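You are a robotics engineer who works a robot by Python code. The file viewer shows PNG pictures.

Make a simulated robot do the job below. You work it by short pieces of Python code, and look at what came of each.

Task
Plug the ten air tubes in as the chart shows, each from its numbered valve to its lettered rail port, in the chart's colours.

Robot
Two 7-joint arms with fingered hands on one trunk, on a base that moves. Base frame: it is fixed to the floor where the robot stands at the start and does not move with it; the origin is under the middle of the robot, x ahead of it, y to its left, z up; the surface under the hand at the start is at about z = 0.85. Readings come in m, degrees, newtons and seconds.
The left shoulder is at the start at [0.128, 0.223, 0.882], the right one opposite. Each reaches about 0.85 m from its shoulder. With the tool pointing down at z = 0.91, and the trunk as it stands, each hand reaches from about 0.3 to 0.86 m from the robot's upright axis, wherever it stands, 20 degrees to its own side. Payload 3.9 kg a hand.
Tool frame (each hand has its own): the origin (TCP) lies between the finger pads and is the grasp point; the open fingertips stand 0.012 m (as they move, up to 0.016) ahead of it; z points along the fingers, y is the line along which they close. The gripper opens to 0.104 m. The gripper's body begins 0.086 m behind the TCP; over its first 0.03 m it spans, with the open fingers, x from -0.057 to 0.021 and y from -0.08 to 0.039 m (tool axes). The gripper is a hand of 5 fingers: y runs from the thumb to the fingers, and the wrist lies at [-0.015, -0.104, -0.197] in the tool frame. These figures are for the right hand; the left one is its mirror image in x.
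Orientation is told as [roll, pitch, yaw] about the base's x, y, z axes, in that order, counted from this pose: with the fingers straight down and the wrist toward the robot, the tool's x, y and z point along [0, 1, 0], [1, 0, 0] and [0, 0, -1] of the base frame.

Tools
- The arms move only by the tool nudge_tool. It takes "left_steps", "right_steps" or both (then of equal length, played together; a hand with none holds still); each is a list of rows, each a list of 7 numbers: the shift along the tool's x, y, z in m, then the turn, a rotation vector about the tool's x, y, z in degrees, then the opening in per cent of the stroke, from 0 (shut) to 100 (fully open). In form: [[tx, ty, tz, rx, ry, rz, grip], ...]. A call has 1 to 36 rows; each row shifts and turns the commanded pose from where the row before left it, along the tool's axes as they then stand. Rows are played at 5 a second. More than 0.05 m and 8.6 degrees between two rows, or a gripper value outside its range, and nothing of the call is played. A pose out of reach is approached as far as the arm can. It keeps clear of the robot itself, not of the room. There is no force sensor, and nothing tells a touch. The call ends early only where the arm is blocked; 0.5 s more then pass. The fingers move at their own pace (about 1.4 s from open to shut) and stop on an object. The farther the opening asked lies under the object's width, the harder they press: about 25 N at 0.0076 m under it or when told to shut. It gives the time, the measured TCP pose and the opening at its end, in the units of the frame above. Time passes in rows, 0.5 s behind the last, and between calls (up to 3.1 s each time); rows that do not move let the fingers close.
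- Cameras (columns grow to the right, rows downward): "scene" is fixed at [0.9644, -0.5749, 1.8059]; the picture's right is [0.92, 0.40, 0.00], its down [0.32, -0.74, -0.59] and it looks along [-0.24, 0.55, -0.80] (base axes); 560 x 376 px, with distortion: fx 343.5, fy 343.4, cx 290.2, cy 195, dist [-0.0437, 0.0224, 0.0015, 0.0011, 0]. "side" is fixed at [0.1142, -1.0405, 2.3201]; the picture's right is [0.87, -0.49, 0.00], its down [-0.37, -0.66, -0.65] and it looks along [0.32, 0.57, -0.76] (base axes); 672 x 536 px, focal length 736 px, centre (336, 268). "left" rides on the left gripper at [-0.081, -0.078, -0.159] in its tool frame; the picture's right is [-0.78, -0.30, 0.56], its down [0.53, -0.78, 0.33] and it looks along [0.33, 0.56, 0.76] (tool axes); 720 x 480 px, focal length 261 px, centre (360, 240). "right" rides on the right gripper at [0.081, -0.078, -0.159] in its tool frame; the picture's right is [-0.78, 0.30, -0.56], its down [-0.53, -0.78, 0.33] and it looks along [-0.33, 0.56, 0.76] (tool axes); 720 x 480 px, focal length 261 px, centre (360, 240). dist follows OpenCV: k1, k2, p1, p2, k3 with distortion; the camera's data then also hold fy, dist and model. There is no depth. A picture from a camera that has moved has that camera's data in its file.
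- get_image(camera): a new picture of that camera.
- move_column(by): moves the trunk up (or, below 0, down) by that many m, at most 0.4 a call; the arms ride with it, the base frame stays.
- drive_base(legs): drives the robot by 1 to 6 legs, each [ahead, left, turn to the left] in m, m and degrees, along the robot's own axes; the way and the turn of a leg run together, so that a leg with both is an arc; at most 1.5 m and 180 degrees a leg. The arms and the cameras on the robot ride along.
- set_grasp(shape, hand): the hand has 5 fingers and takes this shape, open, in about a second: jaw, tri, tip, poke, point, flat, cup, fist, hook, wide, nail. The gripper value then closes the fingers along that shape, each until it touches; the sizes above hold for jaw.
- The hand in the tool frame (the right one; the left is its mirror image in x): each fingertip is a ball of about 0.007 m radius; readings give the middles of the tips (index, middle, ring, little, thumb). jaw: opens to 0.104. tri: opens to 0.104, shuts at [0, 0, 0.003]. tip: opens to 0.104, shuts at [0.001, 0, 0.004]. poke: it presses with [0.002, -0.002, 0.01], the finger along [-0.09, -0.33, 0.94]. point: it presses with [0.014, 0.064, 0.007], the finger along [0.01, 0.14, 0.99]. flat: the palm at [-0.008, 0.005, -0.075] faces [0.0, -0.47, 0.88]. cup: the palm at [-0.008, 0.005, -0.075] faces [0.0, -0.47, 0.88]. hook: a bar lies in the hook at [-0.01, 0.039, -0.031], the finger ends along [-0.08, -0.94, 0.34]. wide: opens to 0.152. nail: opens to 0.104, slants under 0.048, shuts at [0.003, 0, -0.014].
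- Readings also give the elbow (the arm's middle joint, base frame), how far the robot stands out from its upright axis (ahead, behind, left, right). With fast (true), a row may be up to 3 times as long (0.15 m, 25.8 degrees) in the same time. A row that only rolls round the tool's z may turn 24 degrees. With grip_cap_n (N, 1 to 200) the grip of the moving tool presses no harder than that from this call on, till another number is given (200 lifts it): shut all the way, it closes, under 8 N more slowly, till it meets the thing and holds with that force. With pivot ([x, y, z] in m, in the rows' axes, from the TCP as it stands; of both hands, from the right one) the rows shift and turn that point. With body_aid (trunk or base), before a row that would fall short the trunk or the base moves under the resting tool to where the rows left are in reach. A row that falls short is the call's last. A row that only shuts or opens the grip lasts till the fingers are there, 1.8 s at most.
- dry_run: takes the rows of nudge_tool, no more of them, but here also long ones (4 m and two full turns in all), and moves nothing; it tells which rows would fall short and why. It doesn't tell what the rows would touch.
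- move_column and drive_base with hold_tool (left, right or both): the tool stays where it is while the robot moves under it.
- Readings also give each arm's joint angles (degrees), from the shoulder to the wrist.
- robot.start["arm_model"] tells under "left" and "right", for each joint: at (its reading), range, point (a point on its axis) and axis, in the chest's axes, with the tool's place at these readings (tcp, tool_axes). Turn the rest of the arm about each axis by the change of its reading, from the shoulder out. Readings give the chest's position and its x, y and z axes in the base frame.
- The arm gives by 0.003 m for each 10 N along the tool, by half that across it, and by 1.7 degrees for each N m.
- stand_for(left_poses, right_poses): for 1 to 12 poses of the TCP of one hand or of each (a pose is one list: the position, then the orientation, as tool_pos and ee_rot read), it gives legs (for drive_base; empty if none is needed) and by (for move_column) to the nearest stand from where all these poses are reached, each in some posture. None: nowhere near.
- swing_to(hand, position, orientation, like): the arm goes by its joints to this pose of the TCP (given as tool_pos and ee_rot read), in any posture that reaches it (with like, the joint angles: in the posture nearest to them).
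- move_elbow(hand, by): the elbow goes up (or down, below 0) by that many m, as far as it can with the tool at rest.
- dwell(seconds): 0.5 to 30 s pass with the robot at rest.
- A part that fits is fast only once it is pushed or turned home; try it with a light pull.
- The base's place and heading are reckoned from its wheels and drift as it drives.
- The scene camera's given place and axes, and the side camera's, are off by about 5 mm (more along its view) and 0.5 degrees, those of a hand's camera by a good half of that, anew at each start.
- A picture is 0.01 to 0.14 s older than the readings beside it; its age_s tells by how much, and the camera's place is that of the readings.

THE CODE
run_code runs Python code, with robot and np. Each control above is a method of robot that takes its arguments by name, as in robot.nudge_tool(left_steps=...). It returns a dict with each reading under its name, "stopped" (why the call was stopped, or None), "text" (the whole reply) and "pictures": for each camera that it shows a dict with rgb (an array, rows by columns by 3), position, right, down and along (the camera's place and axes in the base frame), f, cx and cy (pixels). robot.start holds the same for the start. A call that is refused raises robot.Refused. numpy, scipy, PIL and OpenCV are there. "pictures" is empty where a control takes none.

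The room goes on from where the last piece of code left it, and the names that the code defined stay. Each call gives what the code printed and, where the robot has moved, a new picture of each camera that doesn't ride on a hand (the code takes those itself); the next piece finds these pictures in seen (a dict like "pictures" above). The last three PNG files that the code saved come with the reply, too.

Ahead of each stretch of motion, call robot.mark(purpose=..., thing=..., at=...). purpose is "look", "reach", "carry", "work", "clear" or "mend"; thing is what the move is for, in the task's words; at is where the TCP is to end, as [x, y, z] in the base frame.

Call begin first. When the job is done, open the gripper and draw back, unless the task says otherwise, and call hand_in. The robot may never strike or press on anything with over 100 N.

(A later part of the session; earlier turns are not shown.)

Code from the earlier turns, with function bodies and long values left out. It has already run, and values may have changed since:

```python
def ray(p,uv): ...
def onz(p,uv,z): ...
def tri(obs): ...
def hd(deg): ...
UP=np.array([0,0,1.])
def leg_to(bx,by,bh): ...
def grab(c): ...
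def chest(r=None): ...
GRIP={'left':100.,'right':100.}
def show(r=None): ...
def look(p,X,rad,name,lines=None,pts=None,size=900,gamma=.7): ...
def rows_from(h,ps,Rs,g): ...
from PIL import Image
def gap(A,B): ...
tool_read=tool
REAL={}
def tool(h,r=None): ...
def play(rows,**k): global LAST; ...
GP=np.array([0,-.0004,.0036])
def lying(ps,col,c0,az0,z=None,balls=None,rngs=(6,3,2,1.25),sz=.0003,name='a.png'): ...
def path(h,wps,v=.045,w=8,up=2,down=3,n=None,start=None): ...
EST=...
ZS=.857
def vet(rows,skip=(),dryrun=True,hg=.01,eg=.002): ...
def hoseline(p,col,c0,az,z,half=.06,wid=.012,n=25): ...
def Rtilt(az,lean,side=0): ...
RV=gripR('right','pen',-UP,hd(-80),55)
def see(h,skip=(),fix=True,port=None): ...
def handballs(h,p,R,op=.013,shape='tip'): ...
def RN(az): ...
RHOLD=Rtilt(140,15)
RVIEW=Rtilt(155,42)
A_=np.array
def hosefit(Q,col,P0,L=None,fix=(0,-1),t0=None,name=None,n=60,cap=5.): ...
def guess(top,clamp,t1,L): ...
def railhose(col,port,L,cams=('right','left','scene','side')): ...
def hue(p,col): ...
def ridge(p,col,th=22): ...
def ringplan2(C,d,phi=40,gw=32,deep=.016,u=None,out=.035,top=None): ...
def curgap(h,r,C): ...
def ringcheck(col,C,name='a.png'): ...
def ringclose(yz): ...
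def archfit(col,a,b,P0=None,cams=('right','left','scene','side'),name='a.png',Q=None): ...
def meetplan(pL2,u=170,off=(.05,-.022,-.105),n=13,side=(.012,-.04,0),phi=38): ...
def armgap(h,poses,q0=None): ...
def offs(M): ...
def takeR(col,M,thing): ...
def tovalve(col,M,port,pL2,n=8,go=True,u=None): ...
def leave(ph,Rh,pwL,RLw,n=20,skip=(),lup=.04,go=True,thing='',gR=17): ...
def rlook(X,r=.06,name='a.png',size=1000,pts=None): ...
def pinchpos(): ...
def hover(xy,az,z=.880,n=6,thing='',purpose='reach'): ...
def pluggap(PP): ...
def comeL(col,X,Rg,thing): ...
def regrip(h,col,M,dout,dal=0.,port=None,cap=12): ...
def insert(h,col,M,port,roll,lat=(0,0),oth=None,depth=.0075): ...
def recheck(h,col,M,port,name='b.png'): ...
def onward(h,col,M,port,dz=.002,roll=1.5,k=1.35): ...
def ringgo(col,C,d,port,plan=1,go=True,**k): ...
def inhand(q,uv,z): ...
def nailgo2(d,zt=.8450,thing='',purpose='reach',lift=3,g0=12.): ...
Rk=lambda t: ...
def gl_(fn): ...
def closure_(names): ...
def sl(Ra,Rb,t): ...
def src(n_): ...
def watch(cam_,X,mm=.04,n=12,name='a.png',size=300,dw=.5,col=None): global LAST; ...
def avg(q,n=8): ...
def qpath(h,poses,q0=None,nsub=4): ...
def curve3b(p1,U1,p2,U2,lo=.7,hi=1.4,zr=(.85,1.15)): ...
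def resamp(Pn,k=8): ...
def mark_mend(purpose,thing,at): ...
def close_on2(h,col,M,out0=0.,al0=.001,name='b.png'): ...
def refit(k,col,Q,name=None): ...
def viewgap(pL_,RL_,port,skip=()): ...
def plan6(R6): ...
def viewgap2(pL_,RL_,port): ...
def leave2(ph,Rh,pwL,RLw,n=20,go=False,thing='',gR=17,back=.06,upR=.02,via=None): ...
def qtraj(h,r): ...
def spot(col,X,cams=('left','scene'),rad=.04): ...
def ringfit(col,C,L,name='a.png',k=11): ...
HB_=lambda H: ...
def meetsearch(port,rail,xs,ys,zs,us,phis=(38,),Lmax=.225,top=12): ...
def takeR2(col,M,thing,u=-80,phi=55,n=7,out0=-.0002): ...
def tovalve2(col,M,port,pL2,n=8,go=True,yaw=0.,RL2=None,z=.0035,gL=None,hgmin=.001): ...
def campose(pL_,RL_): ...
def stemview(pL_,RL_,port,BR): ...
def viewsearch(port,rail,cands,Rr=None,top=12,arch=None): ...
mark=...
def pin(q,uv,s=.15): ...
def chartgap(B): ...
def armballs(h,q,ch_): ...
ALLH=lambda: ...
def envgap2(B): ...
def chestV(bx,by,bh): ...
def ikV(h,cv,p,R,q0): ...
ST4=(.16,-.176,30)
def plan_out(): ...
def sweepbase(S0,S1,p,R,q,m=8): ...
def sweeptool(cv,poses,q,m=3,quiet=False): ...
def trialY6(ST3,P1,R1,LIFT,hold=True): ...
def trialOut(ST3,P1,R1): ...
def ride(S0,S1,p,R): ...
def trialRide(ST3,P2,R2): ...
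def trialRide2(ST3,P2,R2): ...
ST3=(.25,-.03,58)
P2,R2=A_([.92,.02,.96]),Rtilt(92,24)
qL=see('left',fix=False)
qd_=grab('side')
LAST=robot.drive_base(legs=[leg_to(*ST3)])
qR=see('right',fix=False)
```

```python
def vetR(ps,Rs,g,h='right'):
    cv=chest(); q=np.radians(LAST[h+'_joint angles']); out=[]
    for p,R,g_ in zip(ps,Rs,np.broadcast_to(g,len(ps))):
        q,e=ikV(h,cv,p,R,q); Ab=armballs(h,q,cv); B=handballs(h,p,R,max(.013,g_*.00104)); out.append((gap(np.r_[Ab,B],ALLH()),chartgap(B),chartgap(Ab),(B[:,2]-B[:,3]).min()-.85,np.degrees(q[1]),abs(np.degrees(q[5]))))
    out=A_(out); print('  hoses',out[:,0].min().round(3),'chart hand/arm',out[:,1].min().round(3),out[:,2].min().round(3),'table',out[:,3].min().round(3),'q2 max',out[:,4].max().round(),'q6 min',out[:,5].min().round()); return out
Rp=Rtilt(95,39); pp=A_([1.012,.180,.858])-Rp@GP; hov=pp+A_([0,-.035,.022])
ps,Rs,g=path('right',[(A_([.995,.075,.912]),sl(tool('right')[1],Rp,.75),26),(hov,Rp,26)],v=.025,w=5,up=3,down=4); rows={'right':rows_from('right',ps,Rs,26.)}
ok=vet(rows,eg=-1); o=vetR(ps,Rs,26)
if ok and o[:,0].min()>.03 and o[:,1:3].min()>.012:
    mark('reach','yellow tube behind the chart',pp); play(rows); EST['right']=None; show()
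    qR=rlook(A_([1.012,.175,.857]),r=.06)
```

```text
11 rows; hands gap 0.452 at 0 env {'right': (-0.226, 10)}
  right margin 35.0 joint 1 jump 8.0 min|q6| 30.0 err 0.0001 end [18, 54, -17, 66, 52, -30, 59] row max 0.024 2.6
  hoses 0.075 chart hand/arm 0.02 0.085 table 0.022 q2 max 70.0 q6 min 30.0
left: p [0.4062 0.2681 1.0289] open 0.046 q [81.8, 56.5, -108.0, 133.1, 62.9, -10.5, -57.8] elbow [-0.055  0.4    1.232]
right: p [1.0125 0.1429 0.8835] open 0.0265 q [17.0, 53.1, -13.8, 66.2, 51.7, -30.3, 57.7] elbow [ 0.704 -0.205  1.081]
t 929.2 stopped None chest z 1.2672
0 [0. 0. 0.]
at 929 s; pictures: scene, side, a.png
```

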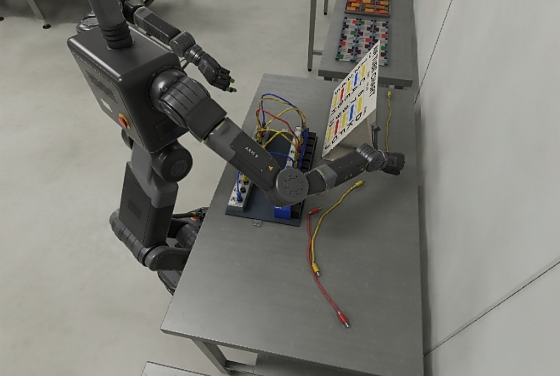

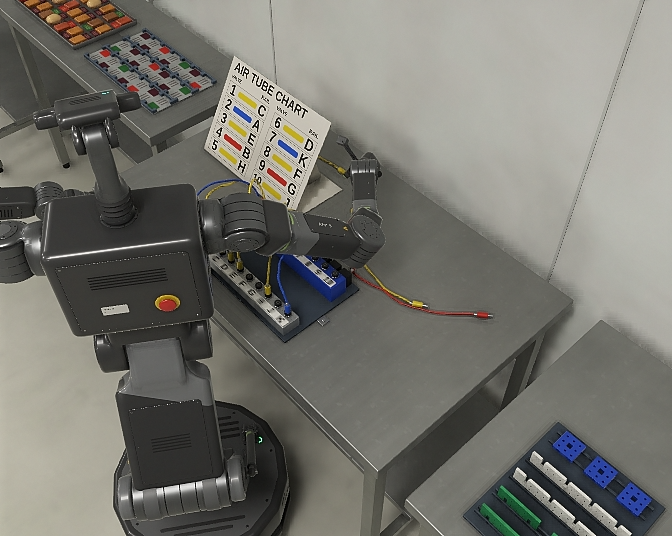

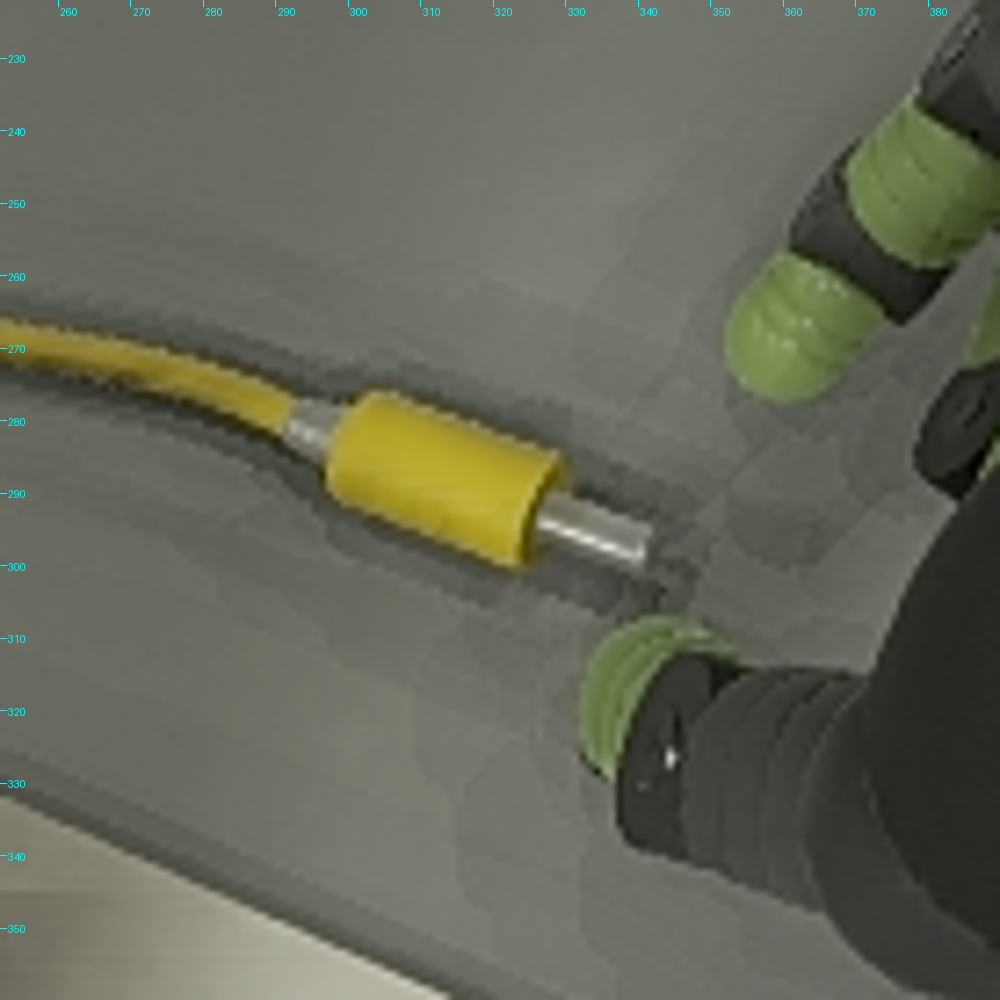

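```python
print(ZS,REAL['right'][0],tool_read('right')[0])
c_,az_=lying([qR],'Y',A_([1.012,.182]),268,sz=.002,name='b.png')
c2,az2=lying([qR],'Y',A_([1.012,.182]),268,name=None)
EST['right']=REAL['right']
pp=np.r_[c2[:2],.8578]+hd(az2)*.0005-Rp@GP
ps,Rs,g=path('right',[(pp+A_([0,-.008,.008]),Rp,26),(pp,Rp,22)],v=.012,w=5,up=2,down=3); rows={'right':rows_from('right',ps,Rs,g)}
ok=vet(rows,eg=-1); o=vetR(ps,Rs,26); print(pp,o.round(3))
```

```text
0.857 [1.0116 0.142  0.8828] [1.0125 0.1429 0.8835]
fit [1.0136 0.1832 0.8545] [-0.01  -1.     0.003] [[89, 38, 0]] [[0.06, -0.12, None]]
lying at [1.0136 0.1832 0.8545] az -90.6
fit [1.0127 0.182  0.8569] [-0.011 -1.     0.005] [[90, 39, 0]] [[-0.01, -0.18, None]]
lying at [1.0127 0.182  0.8569] az -90.7
7 rows; hands gap 0.488 at 6 env {'right': (-0.237, 6)}
  right margin 56.0 joint 4 jump 2.0 min|q6| 29.0 err 0.0001 end [25, 46, -17, 58, 48, -29, 55] row max 0.009 0.0
  hoses 0.041 chart hand/arm 0.015 0.056 table 0.0 q2 max 52.0 q6 min 29.0
[1.0133 0.1792 0.8606] [[ 0.071  0.019  0.083  0.021 52.389 30.687]
 [ 0.065  0.016  0.077  0.019 51.326 30.733]
 [ 0.058  0.015  0.07   0.015 49.964 30.579]
 [ 0.052  0.016  0.063  0.01  48.631 30.234]
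 [ 0.046  0.018  0.059  0.005 47.423 29.745]
 [ 0.042  0.017  0.056  0.001 46.688 29.317]
 [ 0.041  0.017  0.056  0.    46.443 29.143]]
at 929 s; pictures: scene, side, b.png
```

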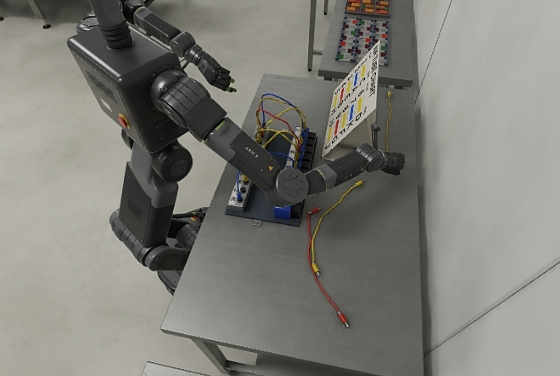

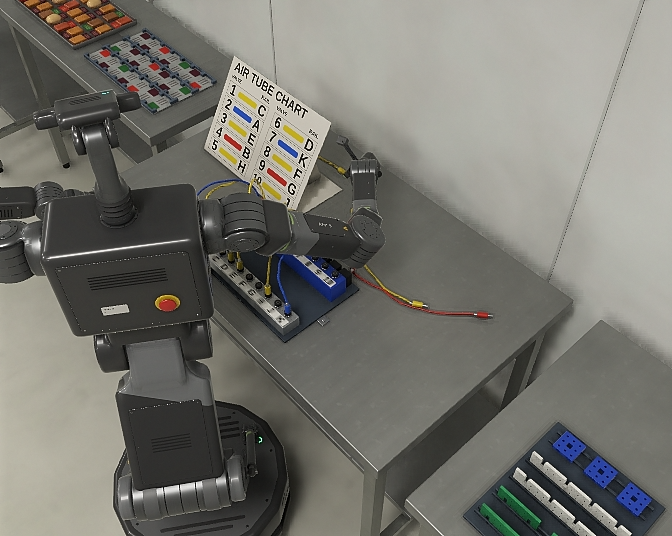

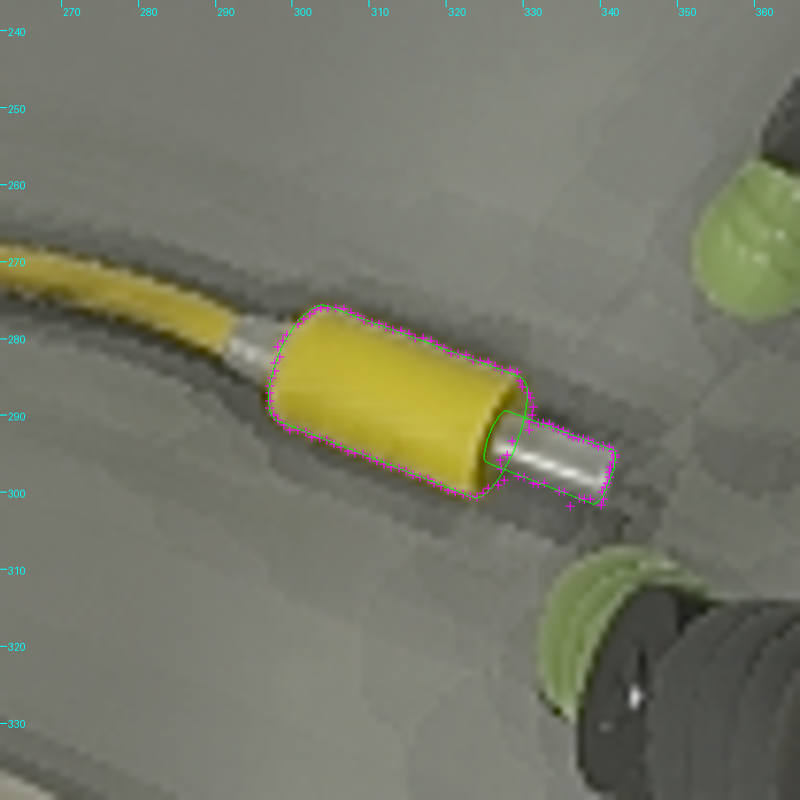

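```python
pp=A_([1.013,.1818,.8568])-Rp@GP
ps,Rs,g=path('right',[(pp+A_([0,-.008,.008]),Rp,26),(pp,Rp,22)],v=.014,w=5,up=2,down=3); rows={'right':rows_from('right',ps,Rs,g)+[[0,0,0,0,0,0,0.]]}
mark('reach','yellow tube behind the chart',pp); play(rows,grip_cap_n=12)
print(LAST['right_opening'],np.array(LAST['right_fingertips'])[[0,4]].tolist(),tool_read('right')[0]-pp)
qR=rlook(A_([1.012,.18,.857]),r=.04); c_,az_=lying([qR],'Y',A_([1.013,.182]),269,name=None,sz=.001); pt,Rt=REAL['right']; print((Rt.T@(c_-pt)*1e3).round(1),GP)
```

```text
0.0035 [[0.0004, 0.0116, 0.0053], [0.0014, -0.0141, 0.0045]] [ 0.0005 -0.      0.0027]
0 [0. 0. 0.]
fit [1.0122 0.1818 0.8566] [ 0.176 -0.984  0.003] [[70, 6, 0]] [[-0.09, 0.53, None]]
lying at [1.0122 0.1818 0.8566] az -79.9
[-0.1  0.4  5. ] [ 0.     -0.0004  0.0036]
at 932 s; pictures: scene, side, a.png
```

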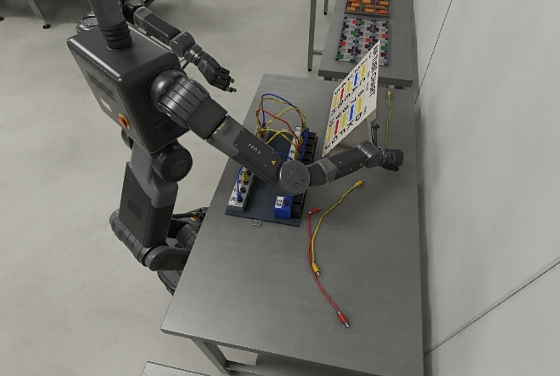

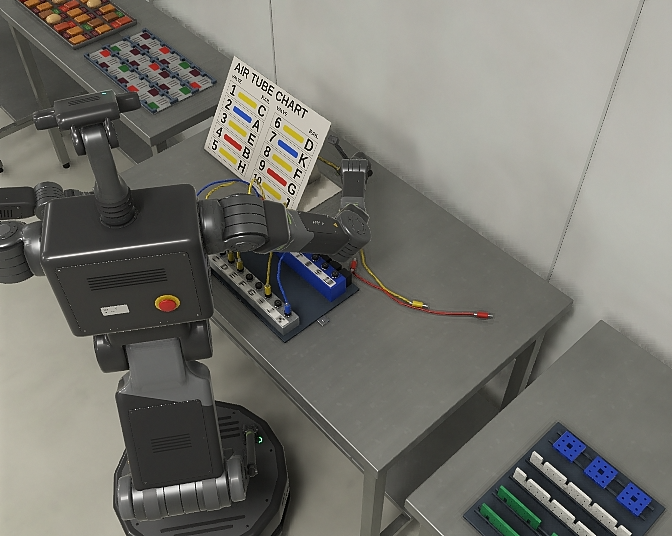

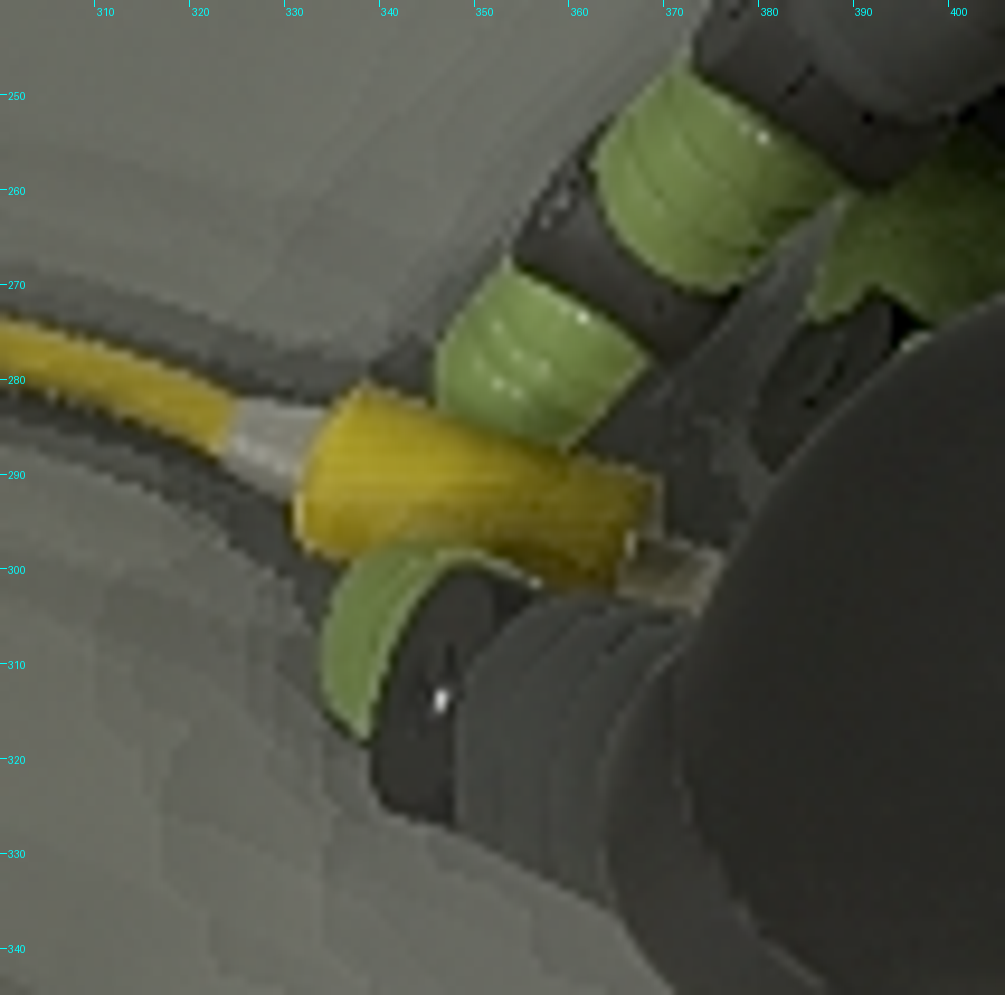

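```python
pa,Ra=tool('right')
ps,Rs,g=path('right',[(pa+A_([0,-.012,.012]),Ra,0),(pa+A_([0,-.045,.026]),Ra,0),(A_([1.008,.09,.92]),Rtilt(95,35),0)],v=.022,w=5,up=3,down=2); rows={'right':rows_from('right',ps,Rs,0.)}
ok=vet(rows,eg=-1); o=vetR(ps,Rs,14)
if ok and o[:,1:3].min()>.012:
    mark('carry','yellow tube, out from behind the chart',ps[-1]); play(rows); EST['right']=None
    print(LAST['right_opening'],np.array(LAST['right_fingertips'])[[0,4]].tolist()); qR=rlook(tool('right')[0],r=.06)
```

```text
8 rows; hands gap 0.49 at 0 env {'right': (-0.233, 0)}
  right margin 55.0 joint 4 jump 4.0 min|q6| 29.0 err 0.0002 end [7, 63, -9, 76, 53, -35, 63] row max 0.019 1.3
  hoses 0.042 chart hand/arm 0.016 0.057 table 0.002 q2 max 63.0 q6 min 29.0
0.0059 [[0.0011, 0.0099, 0.0052], [0.0012, -0.0133, 0.0029]]
0 [0. 0. 0.]
at 934 s; pictures: scene, side, a.png
```

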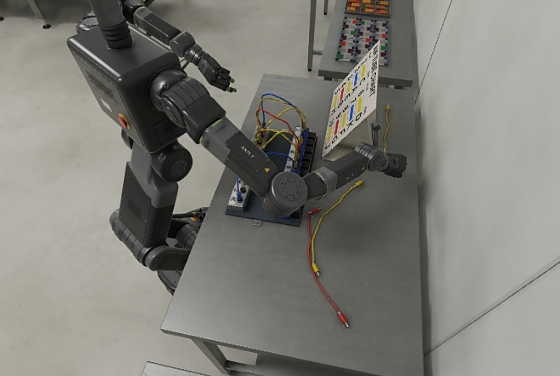

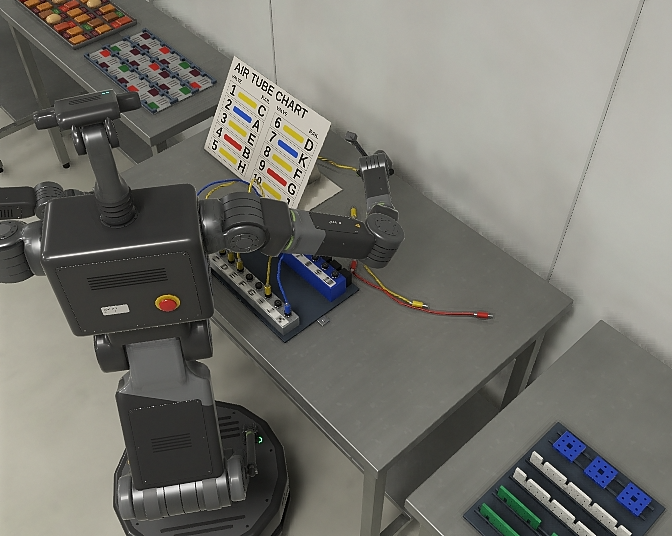

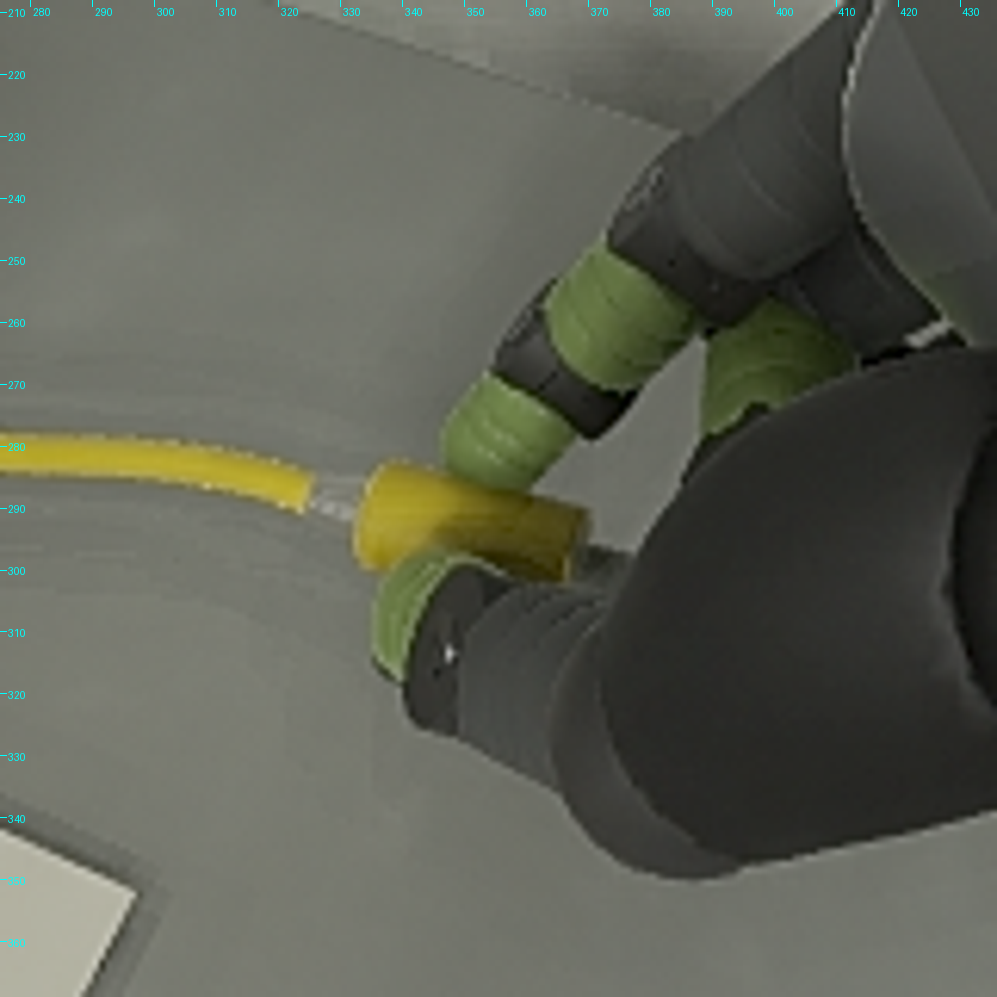

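```python
W=[(A_([1.005,.045,.99]),Rtilt(95,25),0),(A_([1.0,.025,1.10]),Rtilt(96,15),0),(A_([.985,.015,1.22]),Rtilt(102,10),0),(A_([.94,.005,1.305]),Rtilt(110,12),0),(A_([.87,0,1.335]),Rtilt(118,14),0)]
ps,Rs,g=path('right',W,v=.034,w=6,up=2,down=6); rows={'right':rows_from('right',ps,Rs,0.)}
ok=vet(rows,eg=-1); o=vetR(ps,Rs,14); print(qtraj('right',rows['right'])[::2].round())
```

```text
19 rows; hands gap 0.516 at 0 env {'right': (0.065, 0)}
  right margin 17.0 joint 6 jump 10.0 min|q6| 34.0 err 0.0002 end [8, 95, 37, 98, 88, -98, 42] row max 0.034 3.9
  hoses 0.125 chart hand/arm 0.048 0.125 table 0.068 q2 max 99.0 q6 min 36.0
[[  5.  65.  -8.  79.  53. -36.  65.]
 [ -3.  76.  -3.  86.  56. -42.  69.]
 [-14.  84.  11.  90.  61. -51.  67.]
 [-14.  88.  20.  92.  65. -64.  63.]
 [-11.  92.  25.  91.  70. -72.  55.]
 [ -8.  97.  28.  88.  76. -78.  49.]
 [ -2.  99.  32.  88.  82. -85.  43.]
 [  3.  98.  35.  91.  85. -91.  41.]
 [  7.  96.  37.  96.  87. -96.  41.]
 [  8.  95.  37.  98.  88. -98.  42.]]
at 934 s; pictures: scene, side
```

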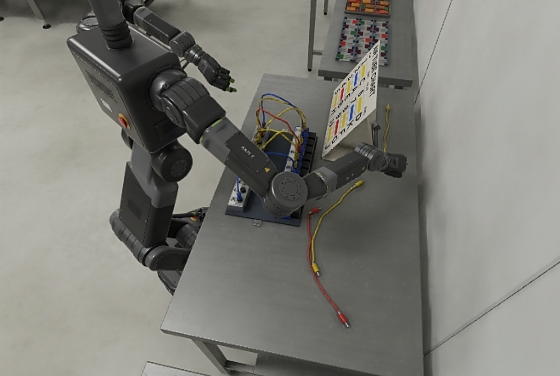

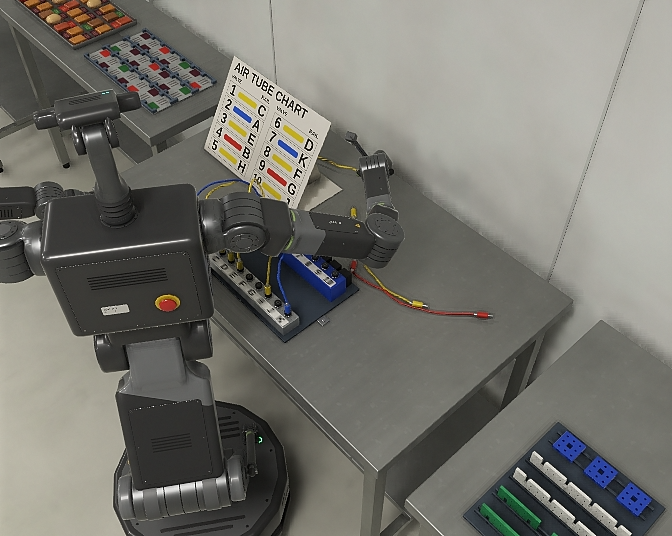

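```python
def follow_(W,hold=False):
    ps,Rs,g=path('right',W,v=.034,w=6,up=2,down=6); cv=chest(); q=np.radians(LAST['right_joint angles']); er=0; q6=0
    for p,R in zip(ps,Rs): q,e=ikV('right',cv,p,R,q); er=max(er,e); q6=min(q6,np.degrees(q[5]))
    print('lift end',np.degrees(q).round().astype(int).tolist(),round(er,4),round(q6))
    S3=(.25,-.03,58.7); p,R=ride(S3,ST4,ps[-1],Rs[-1]); cv=chestV(*ST4)
    q=sweeptool(cv,[(p,R),(A_([.57,-.29,1.36]),sl(R,RHOLD,.6)),(A_([.52,-.15,1.38]),RHOLD),(A_([.51,-.04,1.39]),RHOLD),(A_([.72,-.09,1.2]),RVIEW),(A_([.72,-.16,1.03]),RV),(A_([.692,-.07,.945]),RV)],q,m=6)
follow_(W)
W2=[(A_([1.005,.05,.99]),Rtilt(95,18),0),(A_([1.0,.035,1.10]),Rtilt(96,2),0),(A_([.985,.03,1.22]),Rtilt(102,-3),0),(A_([.95,.025,1.305]),Rtilt(108,0),0),(A_([.90,.02,1.335]),Rtilt(114,3),0)]
follow_(W2)
```

```text
lift end [8, 95, 37, 98, 88, -98, 42] 0.0002 -98
   [ 0.57 -0.29  1.36] [5, 106, 44, 116, 116, -86, 46] 0.0 hoses 0.346 chart 0.568 elbow [ 0.43 -0.63  1.37]
   [ 0.52 -0.15  1.38] [-11, 128, 53, 112, 133, -66, 36] 0.0 hoses 0.319 chart 0.526 elbow [ 0.44 -0.55  1.48]
   [ 0.51 -0.04  1.39] [-23, 145, 63, 102, 131, -60, 44] 0.0 hoses 0.319 chart 0.497 elbow [ 0.46 -0.46  1.52]
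   [ 0.72 -0.09  1.2 ] [-64, 134, 57, 69, 162, -62, -19] 0.0073 hoses 0.146 chart 0.266 elbow [ 0.58 -0.45  1.36]
   [ 0.72 -0.16  1.03] [-64, 113, 30, 109, 132, 12, 28] 0.0002 hoses 0.085 chart 0.266 elbow [ 0.53 -0.56  1.31]
   [ 0.692 -0.07   0.945] [-64, 145, 12, 110, 138, 36, 47] 0.0478 hoses 0.029 chart 0.201 elbow [ 0.58 -0.4   1.37]
lift end [97, 75, -45, 92, 65, -113, 37] 0.0001 -113
   [ 0.57 -0.29  1.36] [110, 71, -48, 116, 103, -111, 55] 0.0 hoses 0.345 chart 0.568 elbow [ 0.52 -0.58  1.32]
   [ 0.52 -0.15  1.38] [109, 50, -49, 112, 105, -100, 55] 0.0 hoses 0.319 chart 0.526 elbow [ 0.57 -0.48  1.35]
   [ 0.51 -0.04  1.39] [112, 33, -56, 102, 96, -97, 60] 0.0 hoses 0.319 chart 0.497 elbow [ 0.58 -0.38  1.38]
   [ 0.72 -0.09  1.2 ] [77, 43, -50, 66, 113, -84, 2] 0.0002 hoses 0.146 chart 0.266 elbow [ 0.59 -0.43  1.22]
   [ 0.72 -0.16  1.03] [36, 74, -53, 109, 59, -18, 82] 0.0 hoses 0.085 chart 0.266 elbow [ 0.49 -0.6   1.19]
   [ 0.692 -0.07   0.945] [27, 52, -47, 103, 31, -24, 93] 0.0 hoses 0.029 chart 0.201 elbow [ 0.49 -0.53  1.08]
at 934 s; pictures: none, as the robot has not moved
```

```python
def follow2(W):
    ps,Rs,g=path('right',W,v=.034,w=6,up=2,down=6); cv=chest(); q=np.radians(LAST['right_joint angles']); qs=[]; cg=9
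    for p,R in zip(ps,Rs): q,e=ikV('right',cv,p,R,q); qs.append(np.r_[np.degrees(q),e*1e3]); cg=min(cg,chartgap(np.r_[handballs('right',p,R),armballs('right',q,cv)]))
    qs=A_(qs); print(len(ps),'end',qs[-1].round().astype(int).tolist(),'q2max',qs[:,1].max().round(),'q6min',qs[:,5].min().round(),'q4min',qs[:,3].min().round(),'err',qs[:,7].max().round(1),'chart',round(cg,3),'jump',np.abs(np.diff(qs[:,:7],axis=0)).max().round())
for l1,l2,l3 in ((16,4,4),(12,0,4),(16,4,8)):
  for sd in (0,8):
    for az in (95,110):
        W3=[(A_([1.012,.055,.975]),Rtilt(95,l1+4,sd*.5),0),(A_([1.012,.055,1.10]),Rtilt(95+(az-95)*.5,l2,sd),0),(A_([1.0,.065,1.22]),Rtilt(az,l2,sd),0),(A_([.975,.06,1.305]),Rtilt(az+5,l3,sd*.5),0),(A_([.94,.05,1.335]),Rtilt(az+10,l3,0),0)]
        print(l1,l2,l3,sd,az,end=' '); follow2(W3)
```

```text
16 4 4 0 95 18 end [96, 67, -44, 83, 53, -113, 39, 0] q2max 74.0 q6min -113.0 q4min 78.0 err 0.2 chart 0.046 jump 10.0
16 4 4 0 110 18 end [87, 64, -28, 80, 54, -113, 22, 0] q2max 74.0 q6min -113.0 q4min 76.0 err 0.2 chart 0.046 jump 9.0
16 4 4 8 95 18 end [96, 67, -44, 83, 53, -113, 39, 0] q2max 72.0 q6min -113.0 q4min 71.0 err 0.1 chart 0.046 jump 11.0
16 4 4 8 110 18 end [87, 64, -28, 80, 54, -113, 22, 0] q2max 72.0 q6min -113.0 q4min 69.0 err 0.1 chart 0.046 jump 10.0
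12 0 4 0 95 19 end [96, 67, -44, 83, 53, -113, 39, 0] q2max 72.0 q6min -113.0 q4min 78.0 err 0.2 chart 0.038 jump 9.0
12 0 4 0 110 19 end [87, 64, -28, 80, 54, -113, 22, 0] q2max 72.0 q6min -113.0 q4min 76.0 err 0.1 chart 0.038 jump 9.0
12 0 4 8 95 19 end [96, 67, -44, 83, 53, -113, 39, 0] q2max 71.0 q6min -113.0 q4min 70.0 err 0.1 chart 0.041 jump 10.0
12 0 4 8 110 19 end [87, 64, -28, 80, 54, -113, 22, 0] q2max 71.0 q6min -113.0 q4min 69.0 err 0.1 chart 0.041 jump 10.0
16 4 8 0 95 18 end [90, 67, -35, 83, 53, -113, 39, 0] q2max 74.0 q6min -113.0 q4min 78.0 err 0.2 chart 0.046 jump 10.0
16 4 8 0 110 18 end [84, 64, -23, 79, 54, -113, 23, 0] q2max 74.0 q6min -113.0 q4min 75.0 err 0.2 chart 0.046 jump 9.0
16 4 8 8 95 18 end [90, 67, -35, 83, 53, -113, 39, 0] q2max 72.0 q6min -113.0 q4min 71.0 err 0.1 chart 0.046 jump 11.0
16 4 8 8 110 18 end [84, 64, -23, 79, 54, -113, 23, 0] q2max 72.0 q6min -113.0 q4min 69.0 err 0.2 chart 0.046 jump 10.0
at 934 s; pictures: none, as the robot has not moved
```

```python
W3=[(A_([1.012,.055,.975]),Rtilt(95,20,2),0),(A_([1.012,.055,1.10]),Rtilt(100,5,5),0),(A_([1.0,.06,1.22]),Rtilt(105,6,4),0),(A_([.975,.05,1.305]),Rtilt(110,11,0),0),(A_([.935,.035,1.335]),Rtilt(115,15,0),0)]
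follow2(W3)
ps,Rs,g=path('right',W3,v=.034,w=6,up=2,down=6); rows={'right':rows_from('right',ps,Rs,0.)}
ok=vet(rows,eg=-1); o=vetR(ps,Rs,14)
if ok and o[:,1:3].min()>.02 and o[:,4].max()<82:
    mark('carry','yellow tube for valve 8, lift it free',ps[-1]); play(rows); EST['right']=None; show()
    print(np.array(LAST['right_fingertips'])[[0,4]].tolist()); qR=see('right',fix=False); Image.fromarray(qR['rgb']).resize((1440,960)).save('a.png')
```

```text
18 end [79, 67, -16, 83, 58, -112, 31, 0] q2max 73.0 q6min -112.0 q4min 76.0 err 0.1 chart 0.046 jump 10.0
18 rows; hands gap 0.517 at 0 env {'right': (0.063, 0)}
  right margin 3.0 joint 6 jump 10.0 min|q6| 34.0 err 0.0001 end [79, 67, -16, 83, 58, -112, 31] row max 0.035 5.9
  hoses 0.123 chart hand/arm 0.046 0.12 table 0.066 q2 max 73.0 q6 min 36.0
left: p [0.406  0.2683 1.0296] open 0.046 q [80.9, 56.4, -108.0, 132.7, 62.2, -10.3, -57.9] elbow [-0.053  0.401  1.235]
right: p [0.938  0.038  1.3354] open 0.0 q [80.6, 70.8, -22.2, 83.1, 62.8, -108.7, 32.5] elbow [ 0.768 -0.202  1.269]
t 938.8 stopped None chest z 1.2712
[[0.0043, 0.0017, 0.0037], [-0.0009, -0.0057, 0.0023]]
at 939 s; pictures: scene, side, a.png
```

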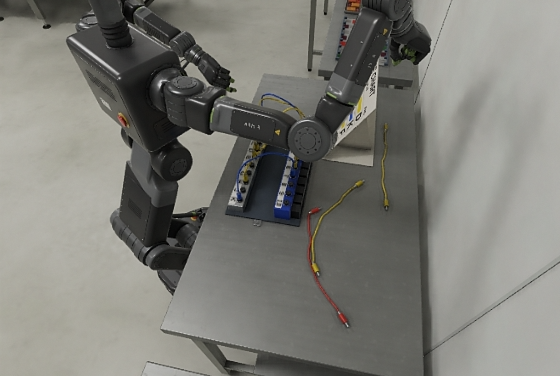

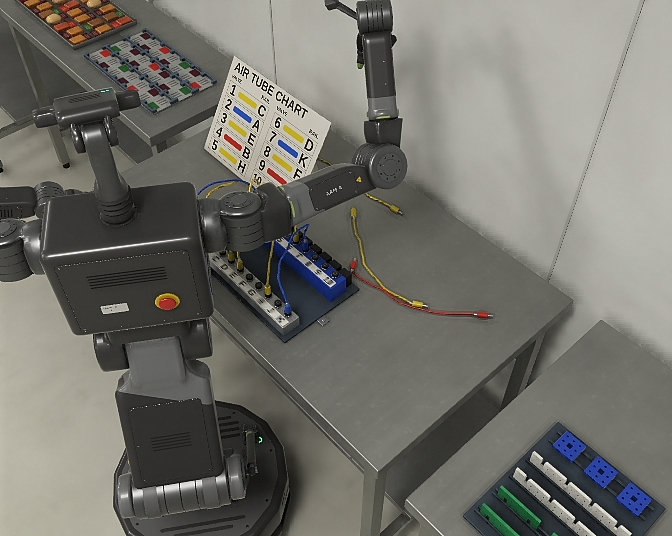

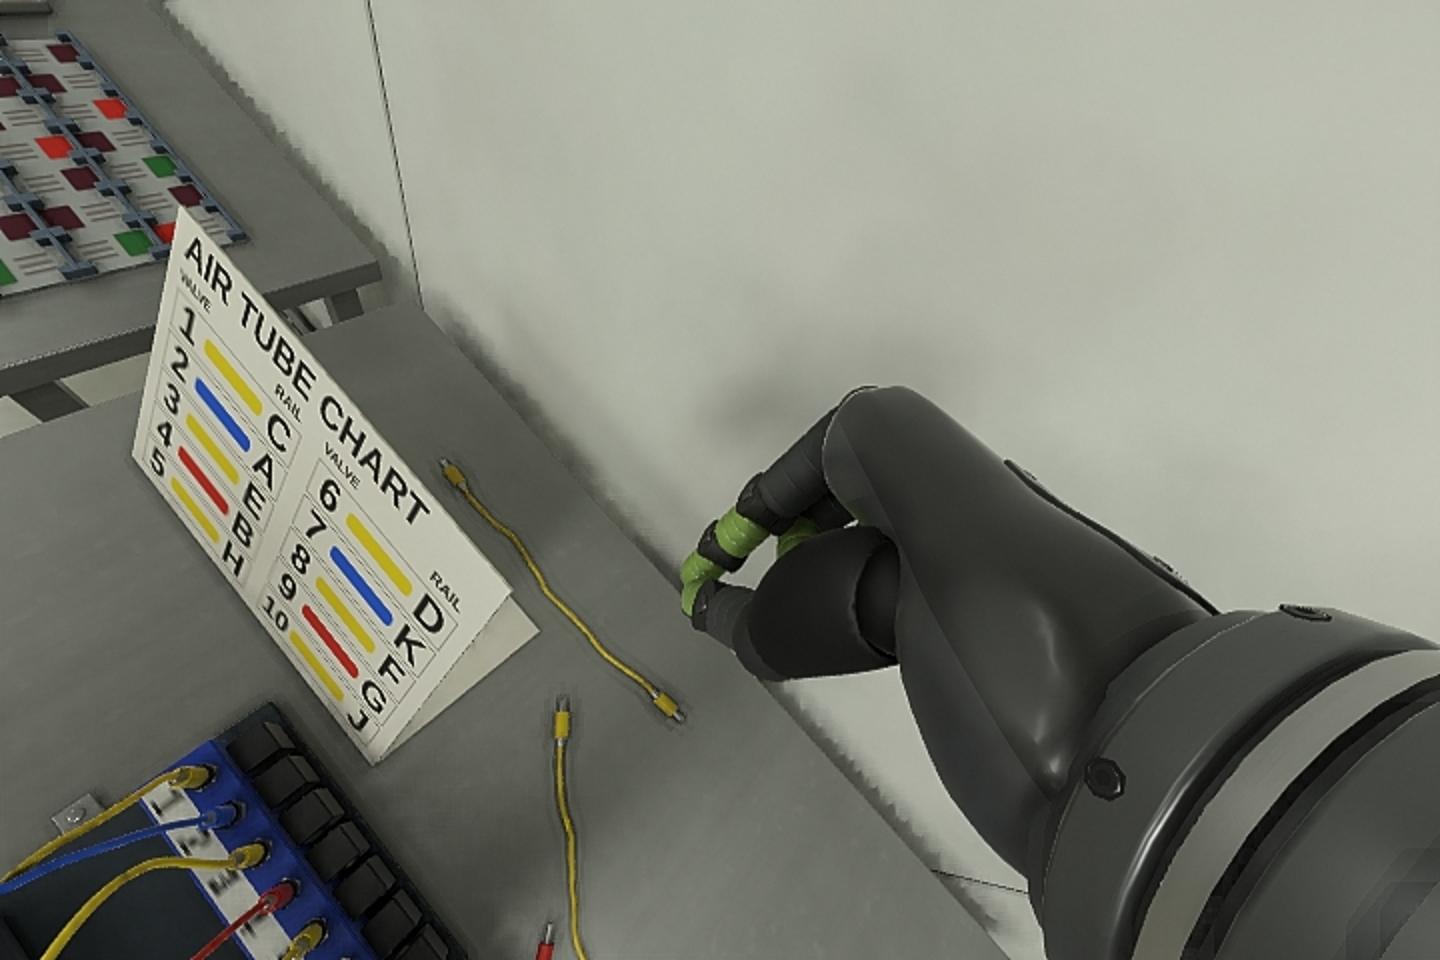

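```python
qR=avg(qR); qs_=grab('scene'); qd_=grab('side')
X_,r_=tri([(qR,(333,352)),(qs_,(386,203)),(qd_,(394.5,208.7))]); print(X_,r_)
print([onz(qR,uv,.8555).round(3).tolist() for uv in [(333,352),(326.5,345.5),(320,340),(310,332.5),(300,324),(280,302),(262,277),(227,238)]])
look(qR,X_,50,'a.png',size=900)
```

```text
[ 1.0163 -0.0383  0.8581] [-0.2432  0.2067  0.4336 -0.0412  0.051   0.0064]
[[1.018, -0.039, 0.855], [1.016, -0.017, 0.856], [1.013, 0.003, 0.856], [1.007, 0.032, 0.856], [1.002, 0.063, 0.856], [1.001, 0.135, 0.856], [1.007, 0.212, 0.856], [1.005, 0.348, 0.856]]
at 939 s; pictures: a.png
```

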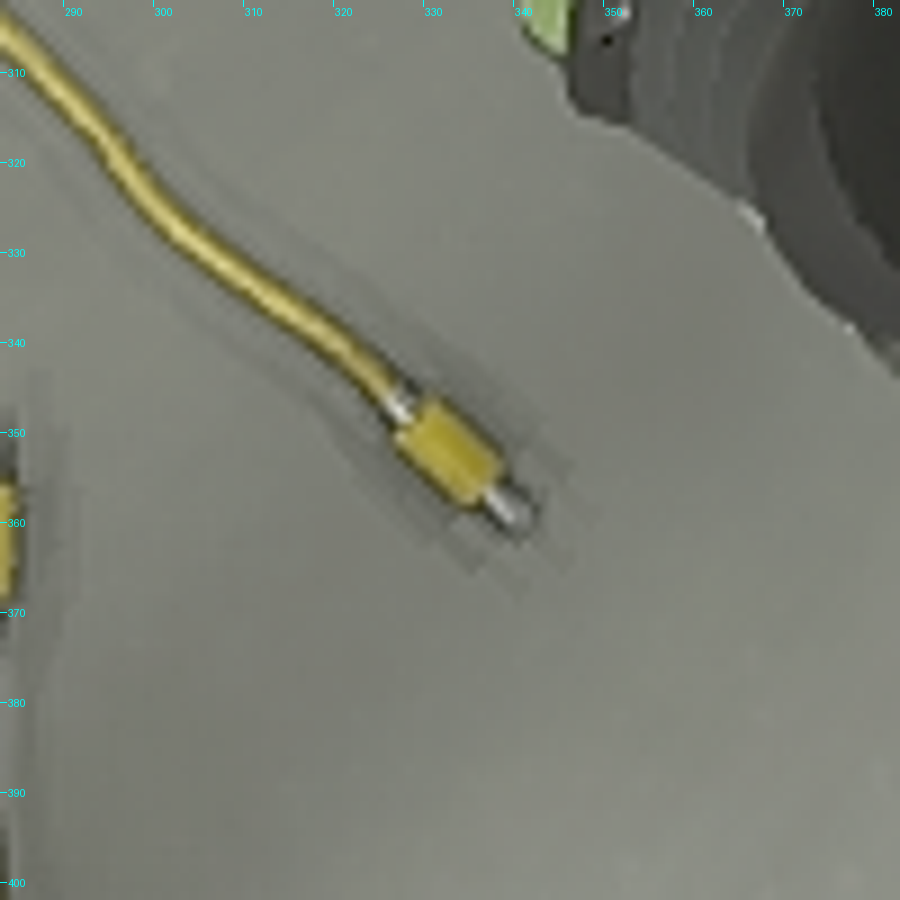

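```python
ph=A_([1.013,-.011,.893]); Rh=RN(98)
Wd=[(A_([.99,.01,1.2]),Rtilt(106,5),40),(A_([1.01,-.008,1.0]),Rtilt(99,0),17),(ph,Rh,17)]
g0=GRIP['right']; GRIP['right']=100
ps,Rs,g=path('right',Wd,v=.044,w=6,up=3,down=4); rows={'right':rows_from('right',ps,Rs,g)}; ok=vet(rows,eg=-1); o=vetR(ps,Rs,g); qs=qtraj('right',rows['right']); print(qs[::2].round()); GRIP['right']=g0
q=sweeptool(chest(),[(ph,Rh),(ph-UP*.048,Rh),(A_([1.013,.0,.98]),Rh),(A_([1.01,.04,1.10]),Rtilt(100,3,4)),(A_([1.0,.06,1.2]),Rtilt(105,6,4)),(A_([.975,.05,1.27]),Rtilt(110,11)),(A_([.93,.03,1.30]),Rtilt(115,15))],np.radians(qs[-1]),m=5)
```

```text
14 rows; hands gap 0.501 at 13 env {'right': (0.029, 13)}
  right margin 6.0 joint 6 jump 9.0 min|q6| 49.0 err 0.0002 end [25, 77, -44, 79, 45, -49, 68] row max 0.043 3.8
  hoses 0.154 chart hand/arm 0.041 0.118 table 0.032 q2 max 89.0 q6 min 49.0
[[  80.   71.  -23.   83.   62. -108.   32.]
 [  68.   77.  -23.   85.   63.  -99.   34.]
 [  51.   84.  -25.   89.   63.  -86.   41.]
 [  39.   89.  -31.   91.   64.  -70.   50.]
 [  32.   87.  -38.   89.   57.  -61.   59.]
 [  27.   82.  -42.   84.   50.  -54.   65.]
 [  25.   78.  -44.   80.   45.  -50.   67.]]
   [ 1.013 -0.011  0.845] [23, 72, -45, 73, 41, -45, 69] 0.0002 hoses 0.137 chart 0.047 elbow [ 0.74 -0.25  1.17]
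   [1.013 0.    0.98 ] [31, 82, -40, 86, 51, -60, 63] 0.0 hoses 0.146 chart 0.033 elbow [ 0.74 -0.27  1.23]
   [1.01 0.04 1.1 ] [50, 76, -33, 82, 56, -81, 48] 0.0 hoses 0.158 chart 0.051 elbow [ 0.75 -0.24  1.22]
   [1.   0.06 1.2 ] [67, 70, -31, 78, 54, -95, 38] 0.0 hoses 0.154 chart 0.097 elbow [ 0.77 -0.2   1.24]
   [0.975 0.05  1.27 ] [71, 73, -26, 83, 60, -98, 35] 0.0 hoses 0.157 chart 0.124 elbow [ 0.76 -0.21  1.25]
   [0.93 0.03 1.3 ] [69, 79, -21, 90, 71, -100, 37] 0.0 hoses 0.167 chart 0.174 elbow [ 0.76 -0.25  1.26]
at 939 s; pictures: scene, side
```

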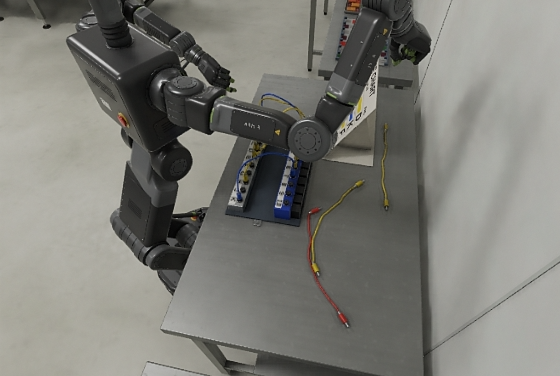

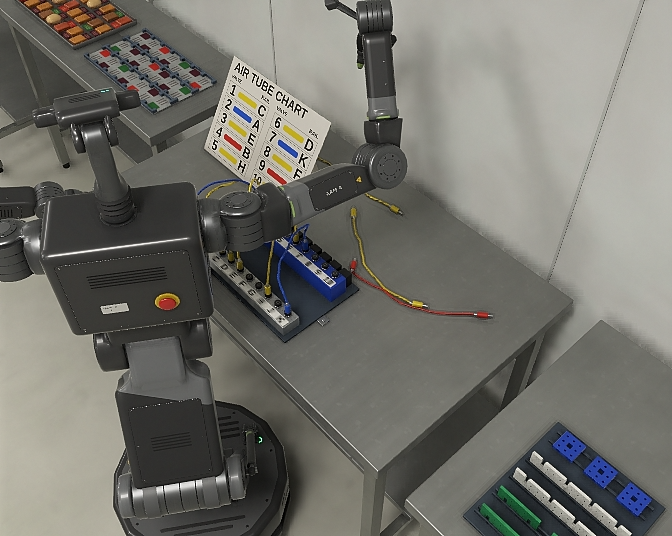

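```python
Wd=[(A_([1.005,.05,1.2]),Rtilt(106,3,5),40),(A_([1.025,.012,1.03]),Rtilt(100,-1,4),17),(ph,Rh,17)]
g0=GRIP['right']; GRIP['right']=100
ps,Rs,g=path('right',Wd,v=.044,w=6,up=3,down=4); rows={'right':rows_from('right',ps,Rs,g)}; ok=vet(rows,eg=-1); o=vetR(ps,Rs,g); GRIP['right']=g0
if ok and o[:,1:3].min()>.02 and o[:,4].max()<85:
    mark('mend','yellow tube for valve 8, pick it up again',ph)
    LAST=robot.set_grasp(shape='nail',hand='right'); GRIP['right']=100; EST['right']=None
    ps,Rs,g=path('right',Wd,v=.044,w=6,up=3,down=4); play({'right':rows_from('right',ps,Rs,g)}); EST['right']=None; show()
    q=rlook(A_([1.0145,-.012,.857]),r=.06)
```

```text
15 rows; hands gap 0.501 at 14 env {'right': (0.029, 14)}
  right margin 6.0 joint 6 jump 7.0 min|q6| 50.0 err 0.0001 end [21, 76, -39, 79, 44, -50, 67] row max 0.041 4.0
  hoses 0.152 chart hand/arm 0.034 0.113 table 0.032 q2 max 78.0 q6 min 50.0
left: p [0.4058 0.268  1.0296] open 0.046 q [81.7, 56.5, -108.1, 133.0, 62.8, -10.4, -57.9] elbow [-0.059  0.401  1.234]
right: p [ 1.0104 -0.0091  0.8902] open 0.0179 q [21.7, 77.5, -40.8, 80.7, 45.0, -49.8, 67.7] elbow [ 0.736 -0.265  1.199]
t 943.3 stopped None chest z 1.2678
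0 [0. 0. 0.]
at 943 s; pictures: scene, side, a.png
```

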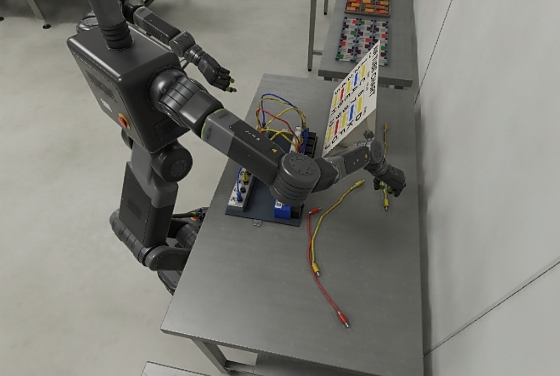

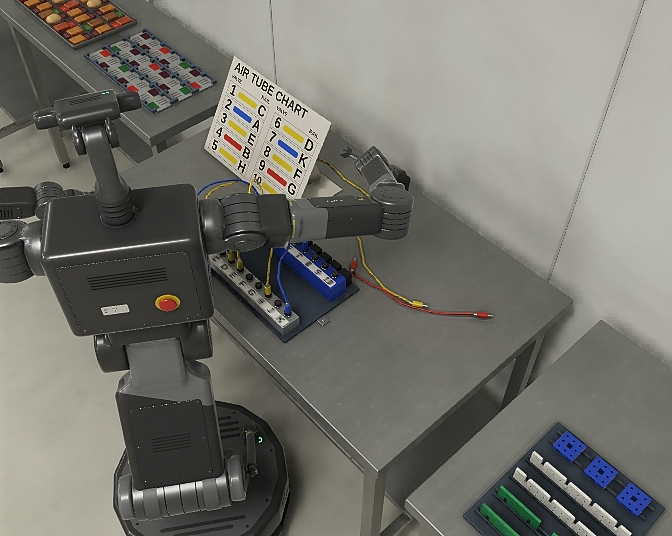

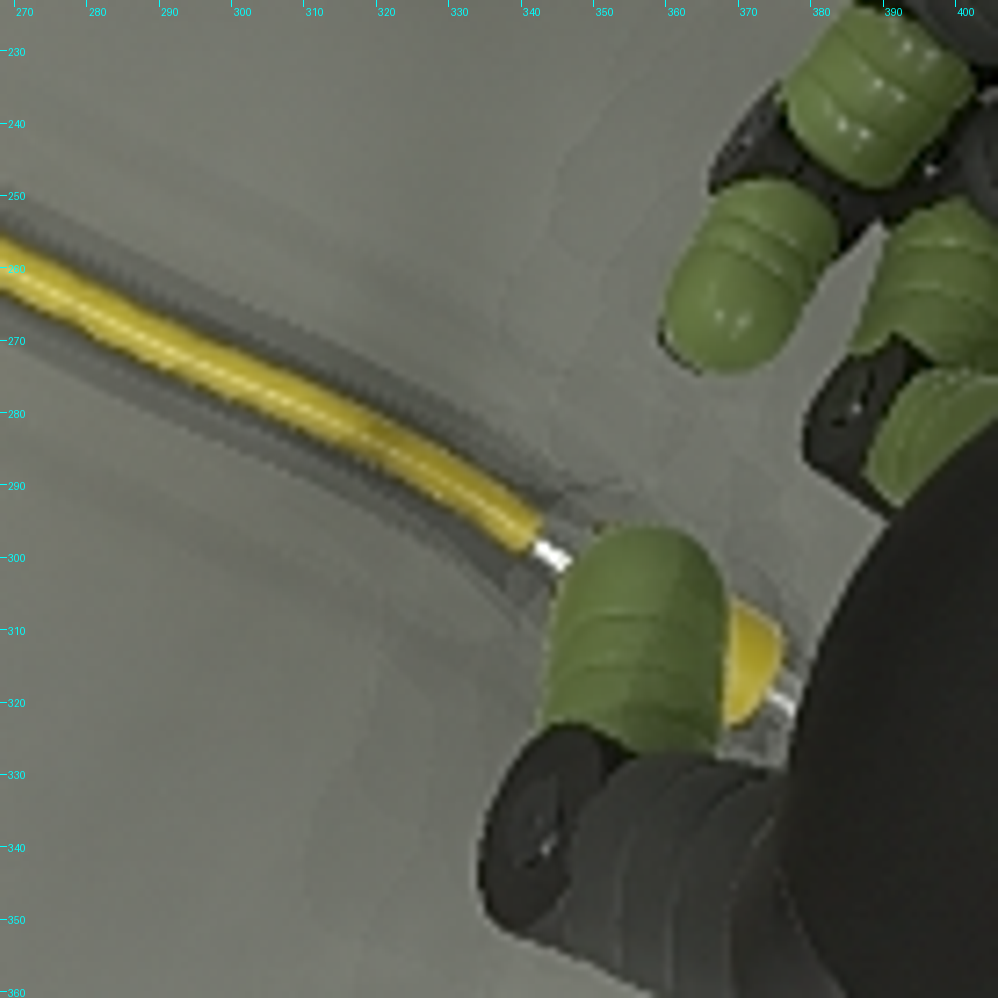

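```python
fe=onz(q,(341,297),.857); print('ferrule end',fe,'pinch',pinchpos())
hl=hoseline(q,'Y',fe,98,.8565,half=.03,n=13); print((hl*1e3).round(1).tolist())
t_=np.interp(.0115,hl[:,0],hl[:,1]); tgp=fe+hd(98)*.0115+hd(188)*t_; d=(tgp-pinchpos())[:2]; print(d)
if np.linalg.norm(d)<.008: q=nailgo2(d,zt=.845,thing='yellow tube for valve 8, pick it up again',purpose='mend',g0=14.)
```

```text
ferrule end [ 1.0133 -0.0173  0.857 ] pinch [ 1.0069 -0.0081  0.8912]
[[0.0, -0.6, 4.8], [5.0, -1.0, 5.5], [10.0, -1.2, 5.3], [15.0, -1.2, 5.3], [20.0, -1.2, 5.0], [25.0, -0.9, 5.0], [30.0, -0.5, 5.0]]
[0.0059 0.0024]
took 4.400000000000091 [[0.0048, 0.0048, -0.0138], [0.0026, -0.011, -0.0134]] [ 1.0166 -0.009   0.8711]
at 948 s; pictures: scene, side, a.png
```

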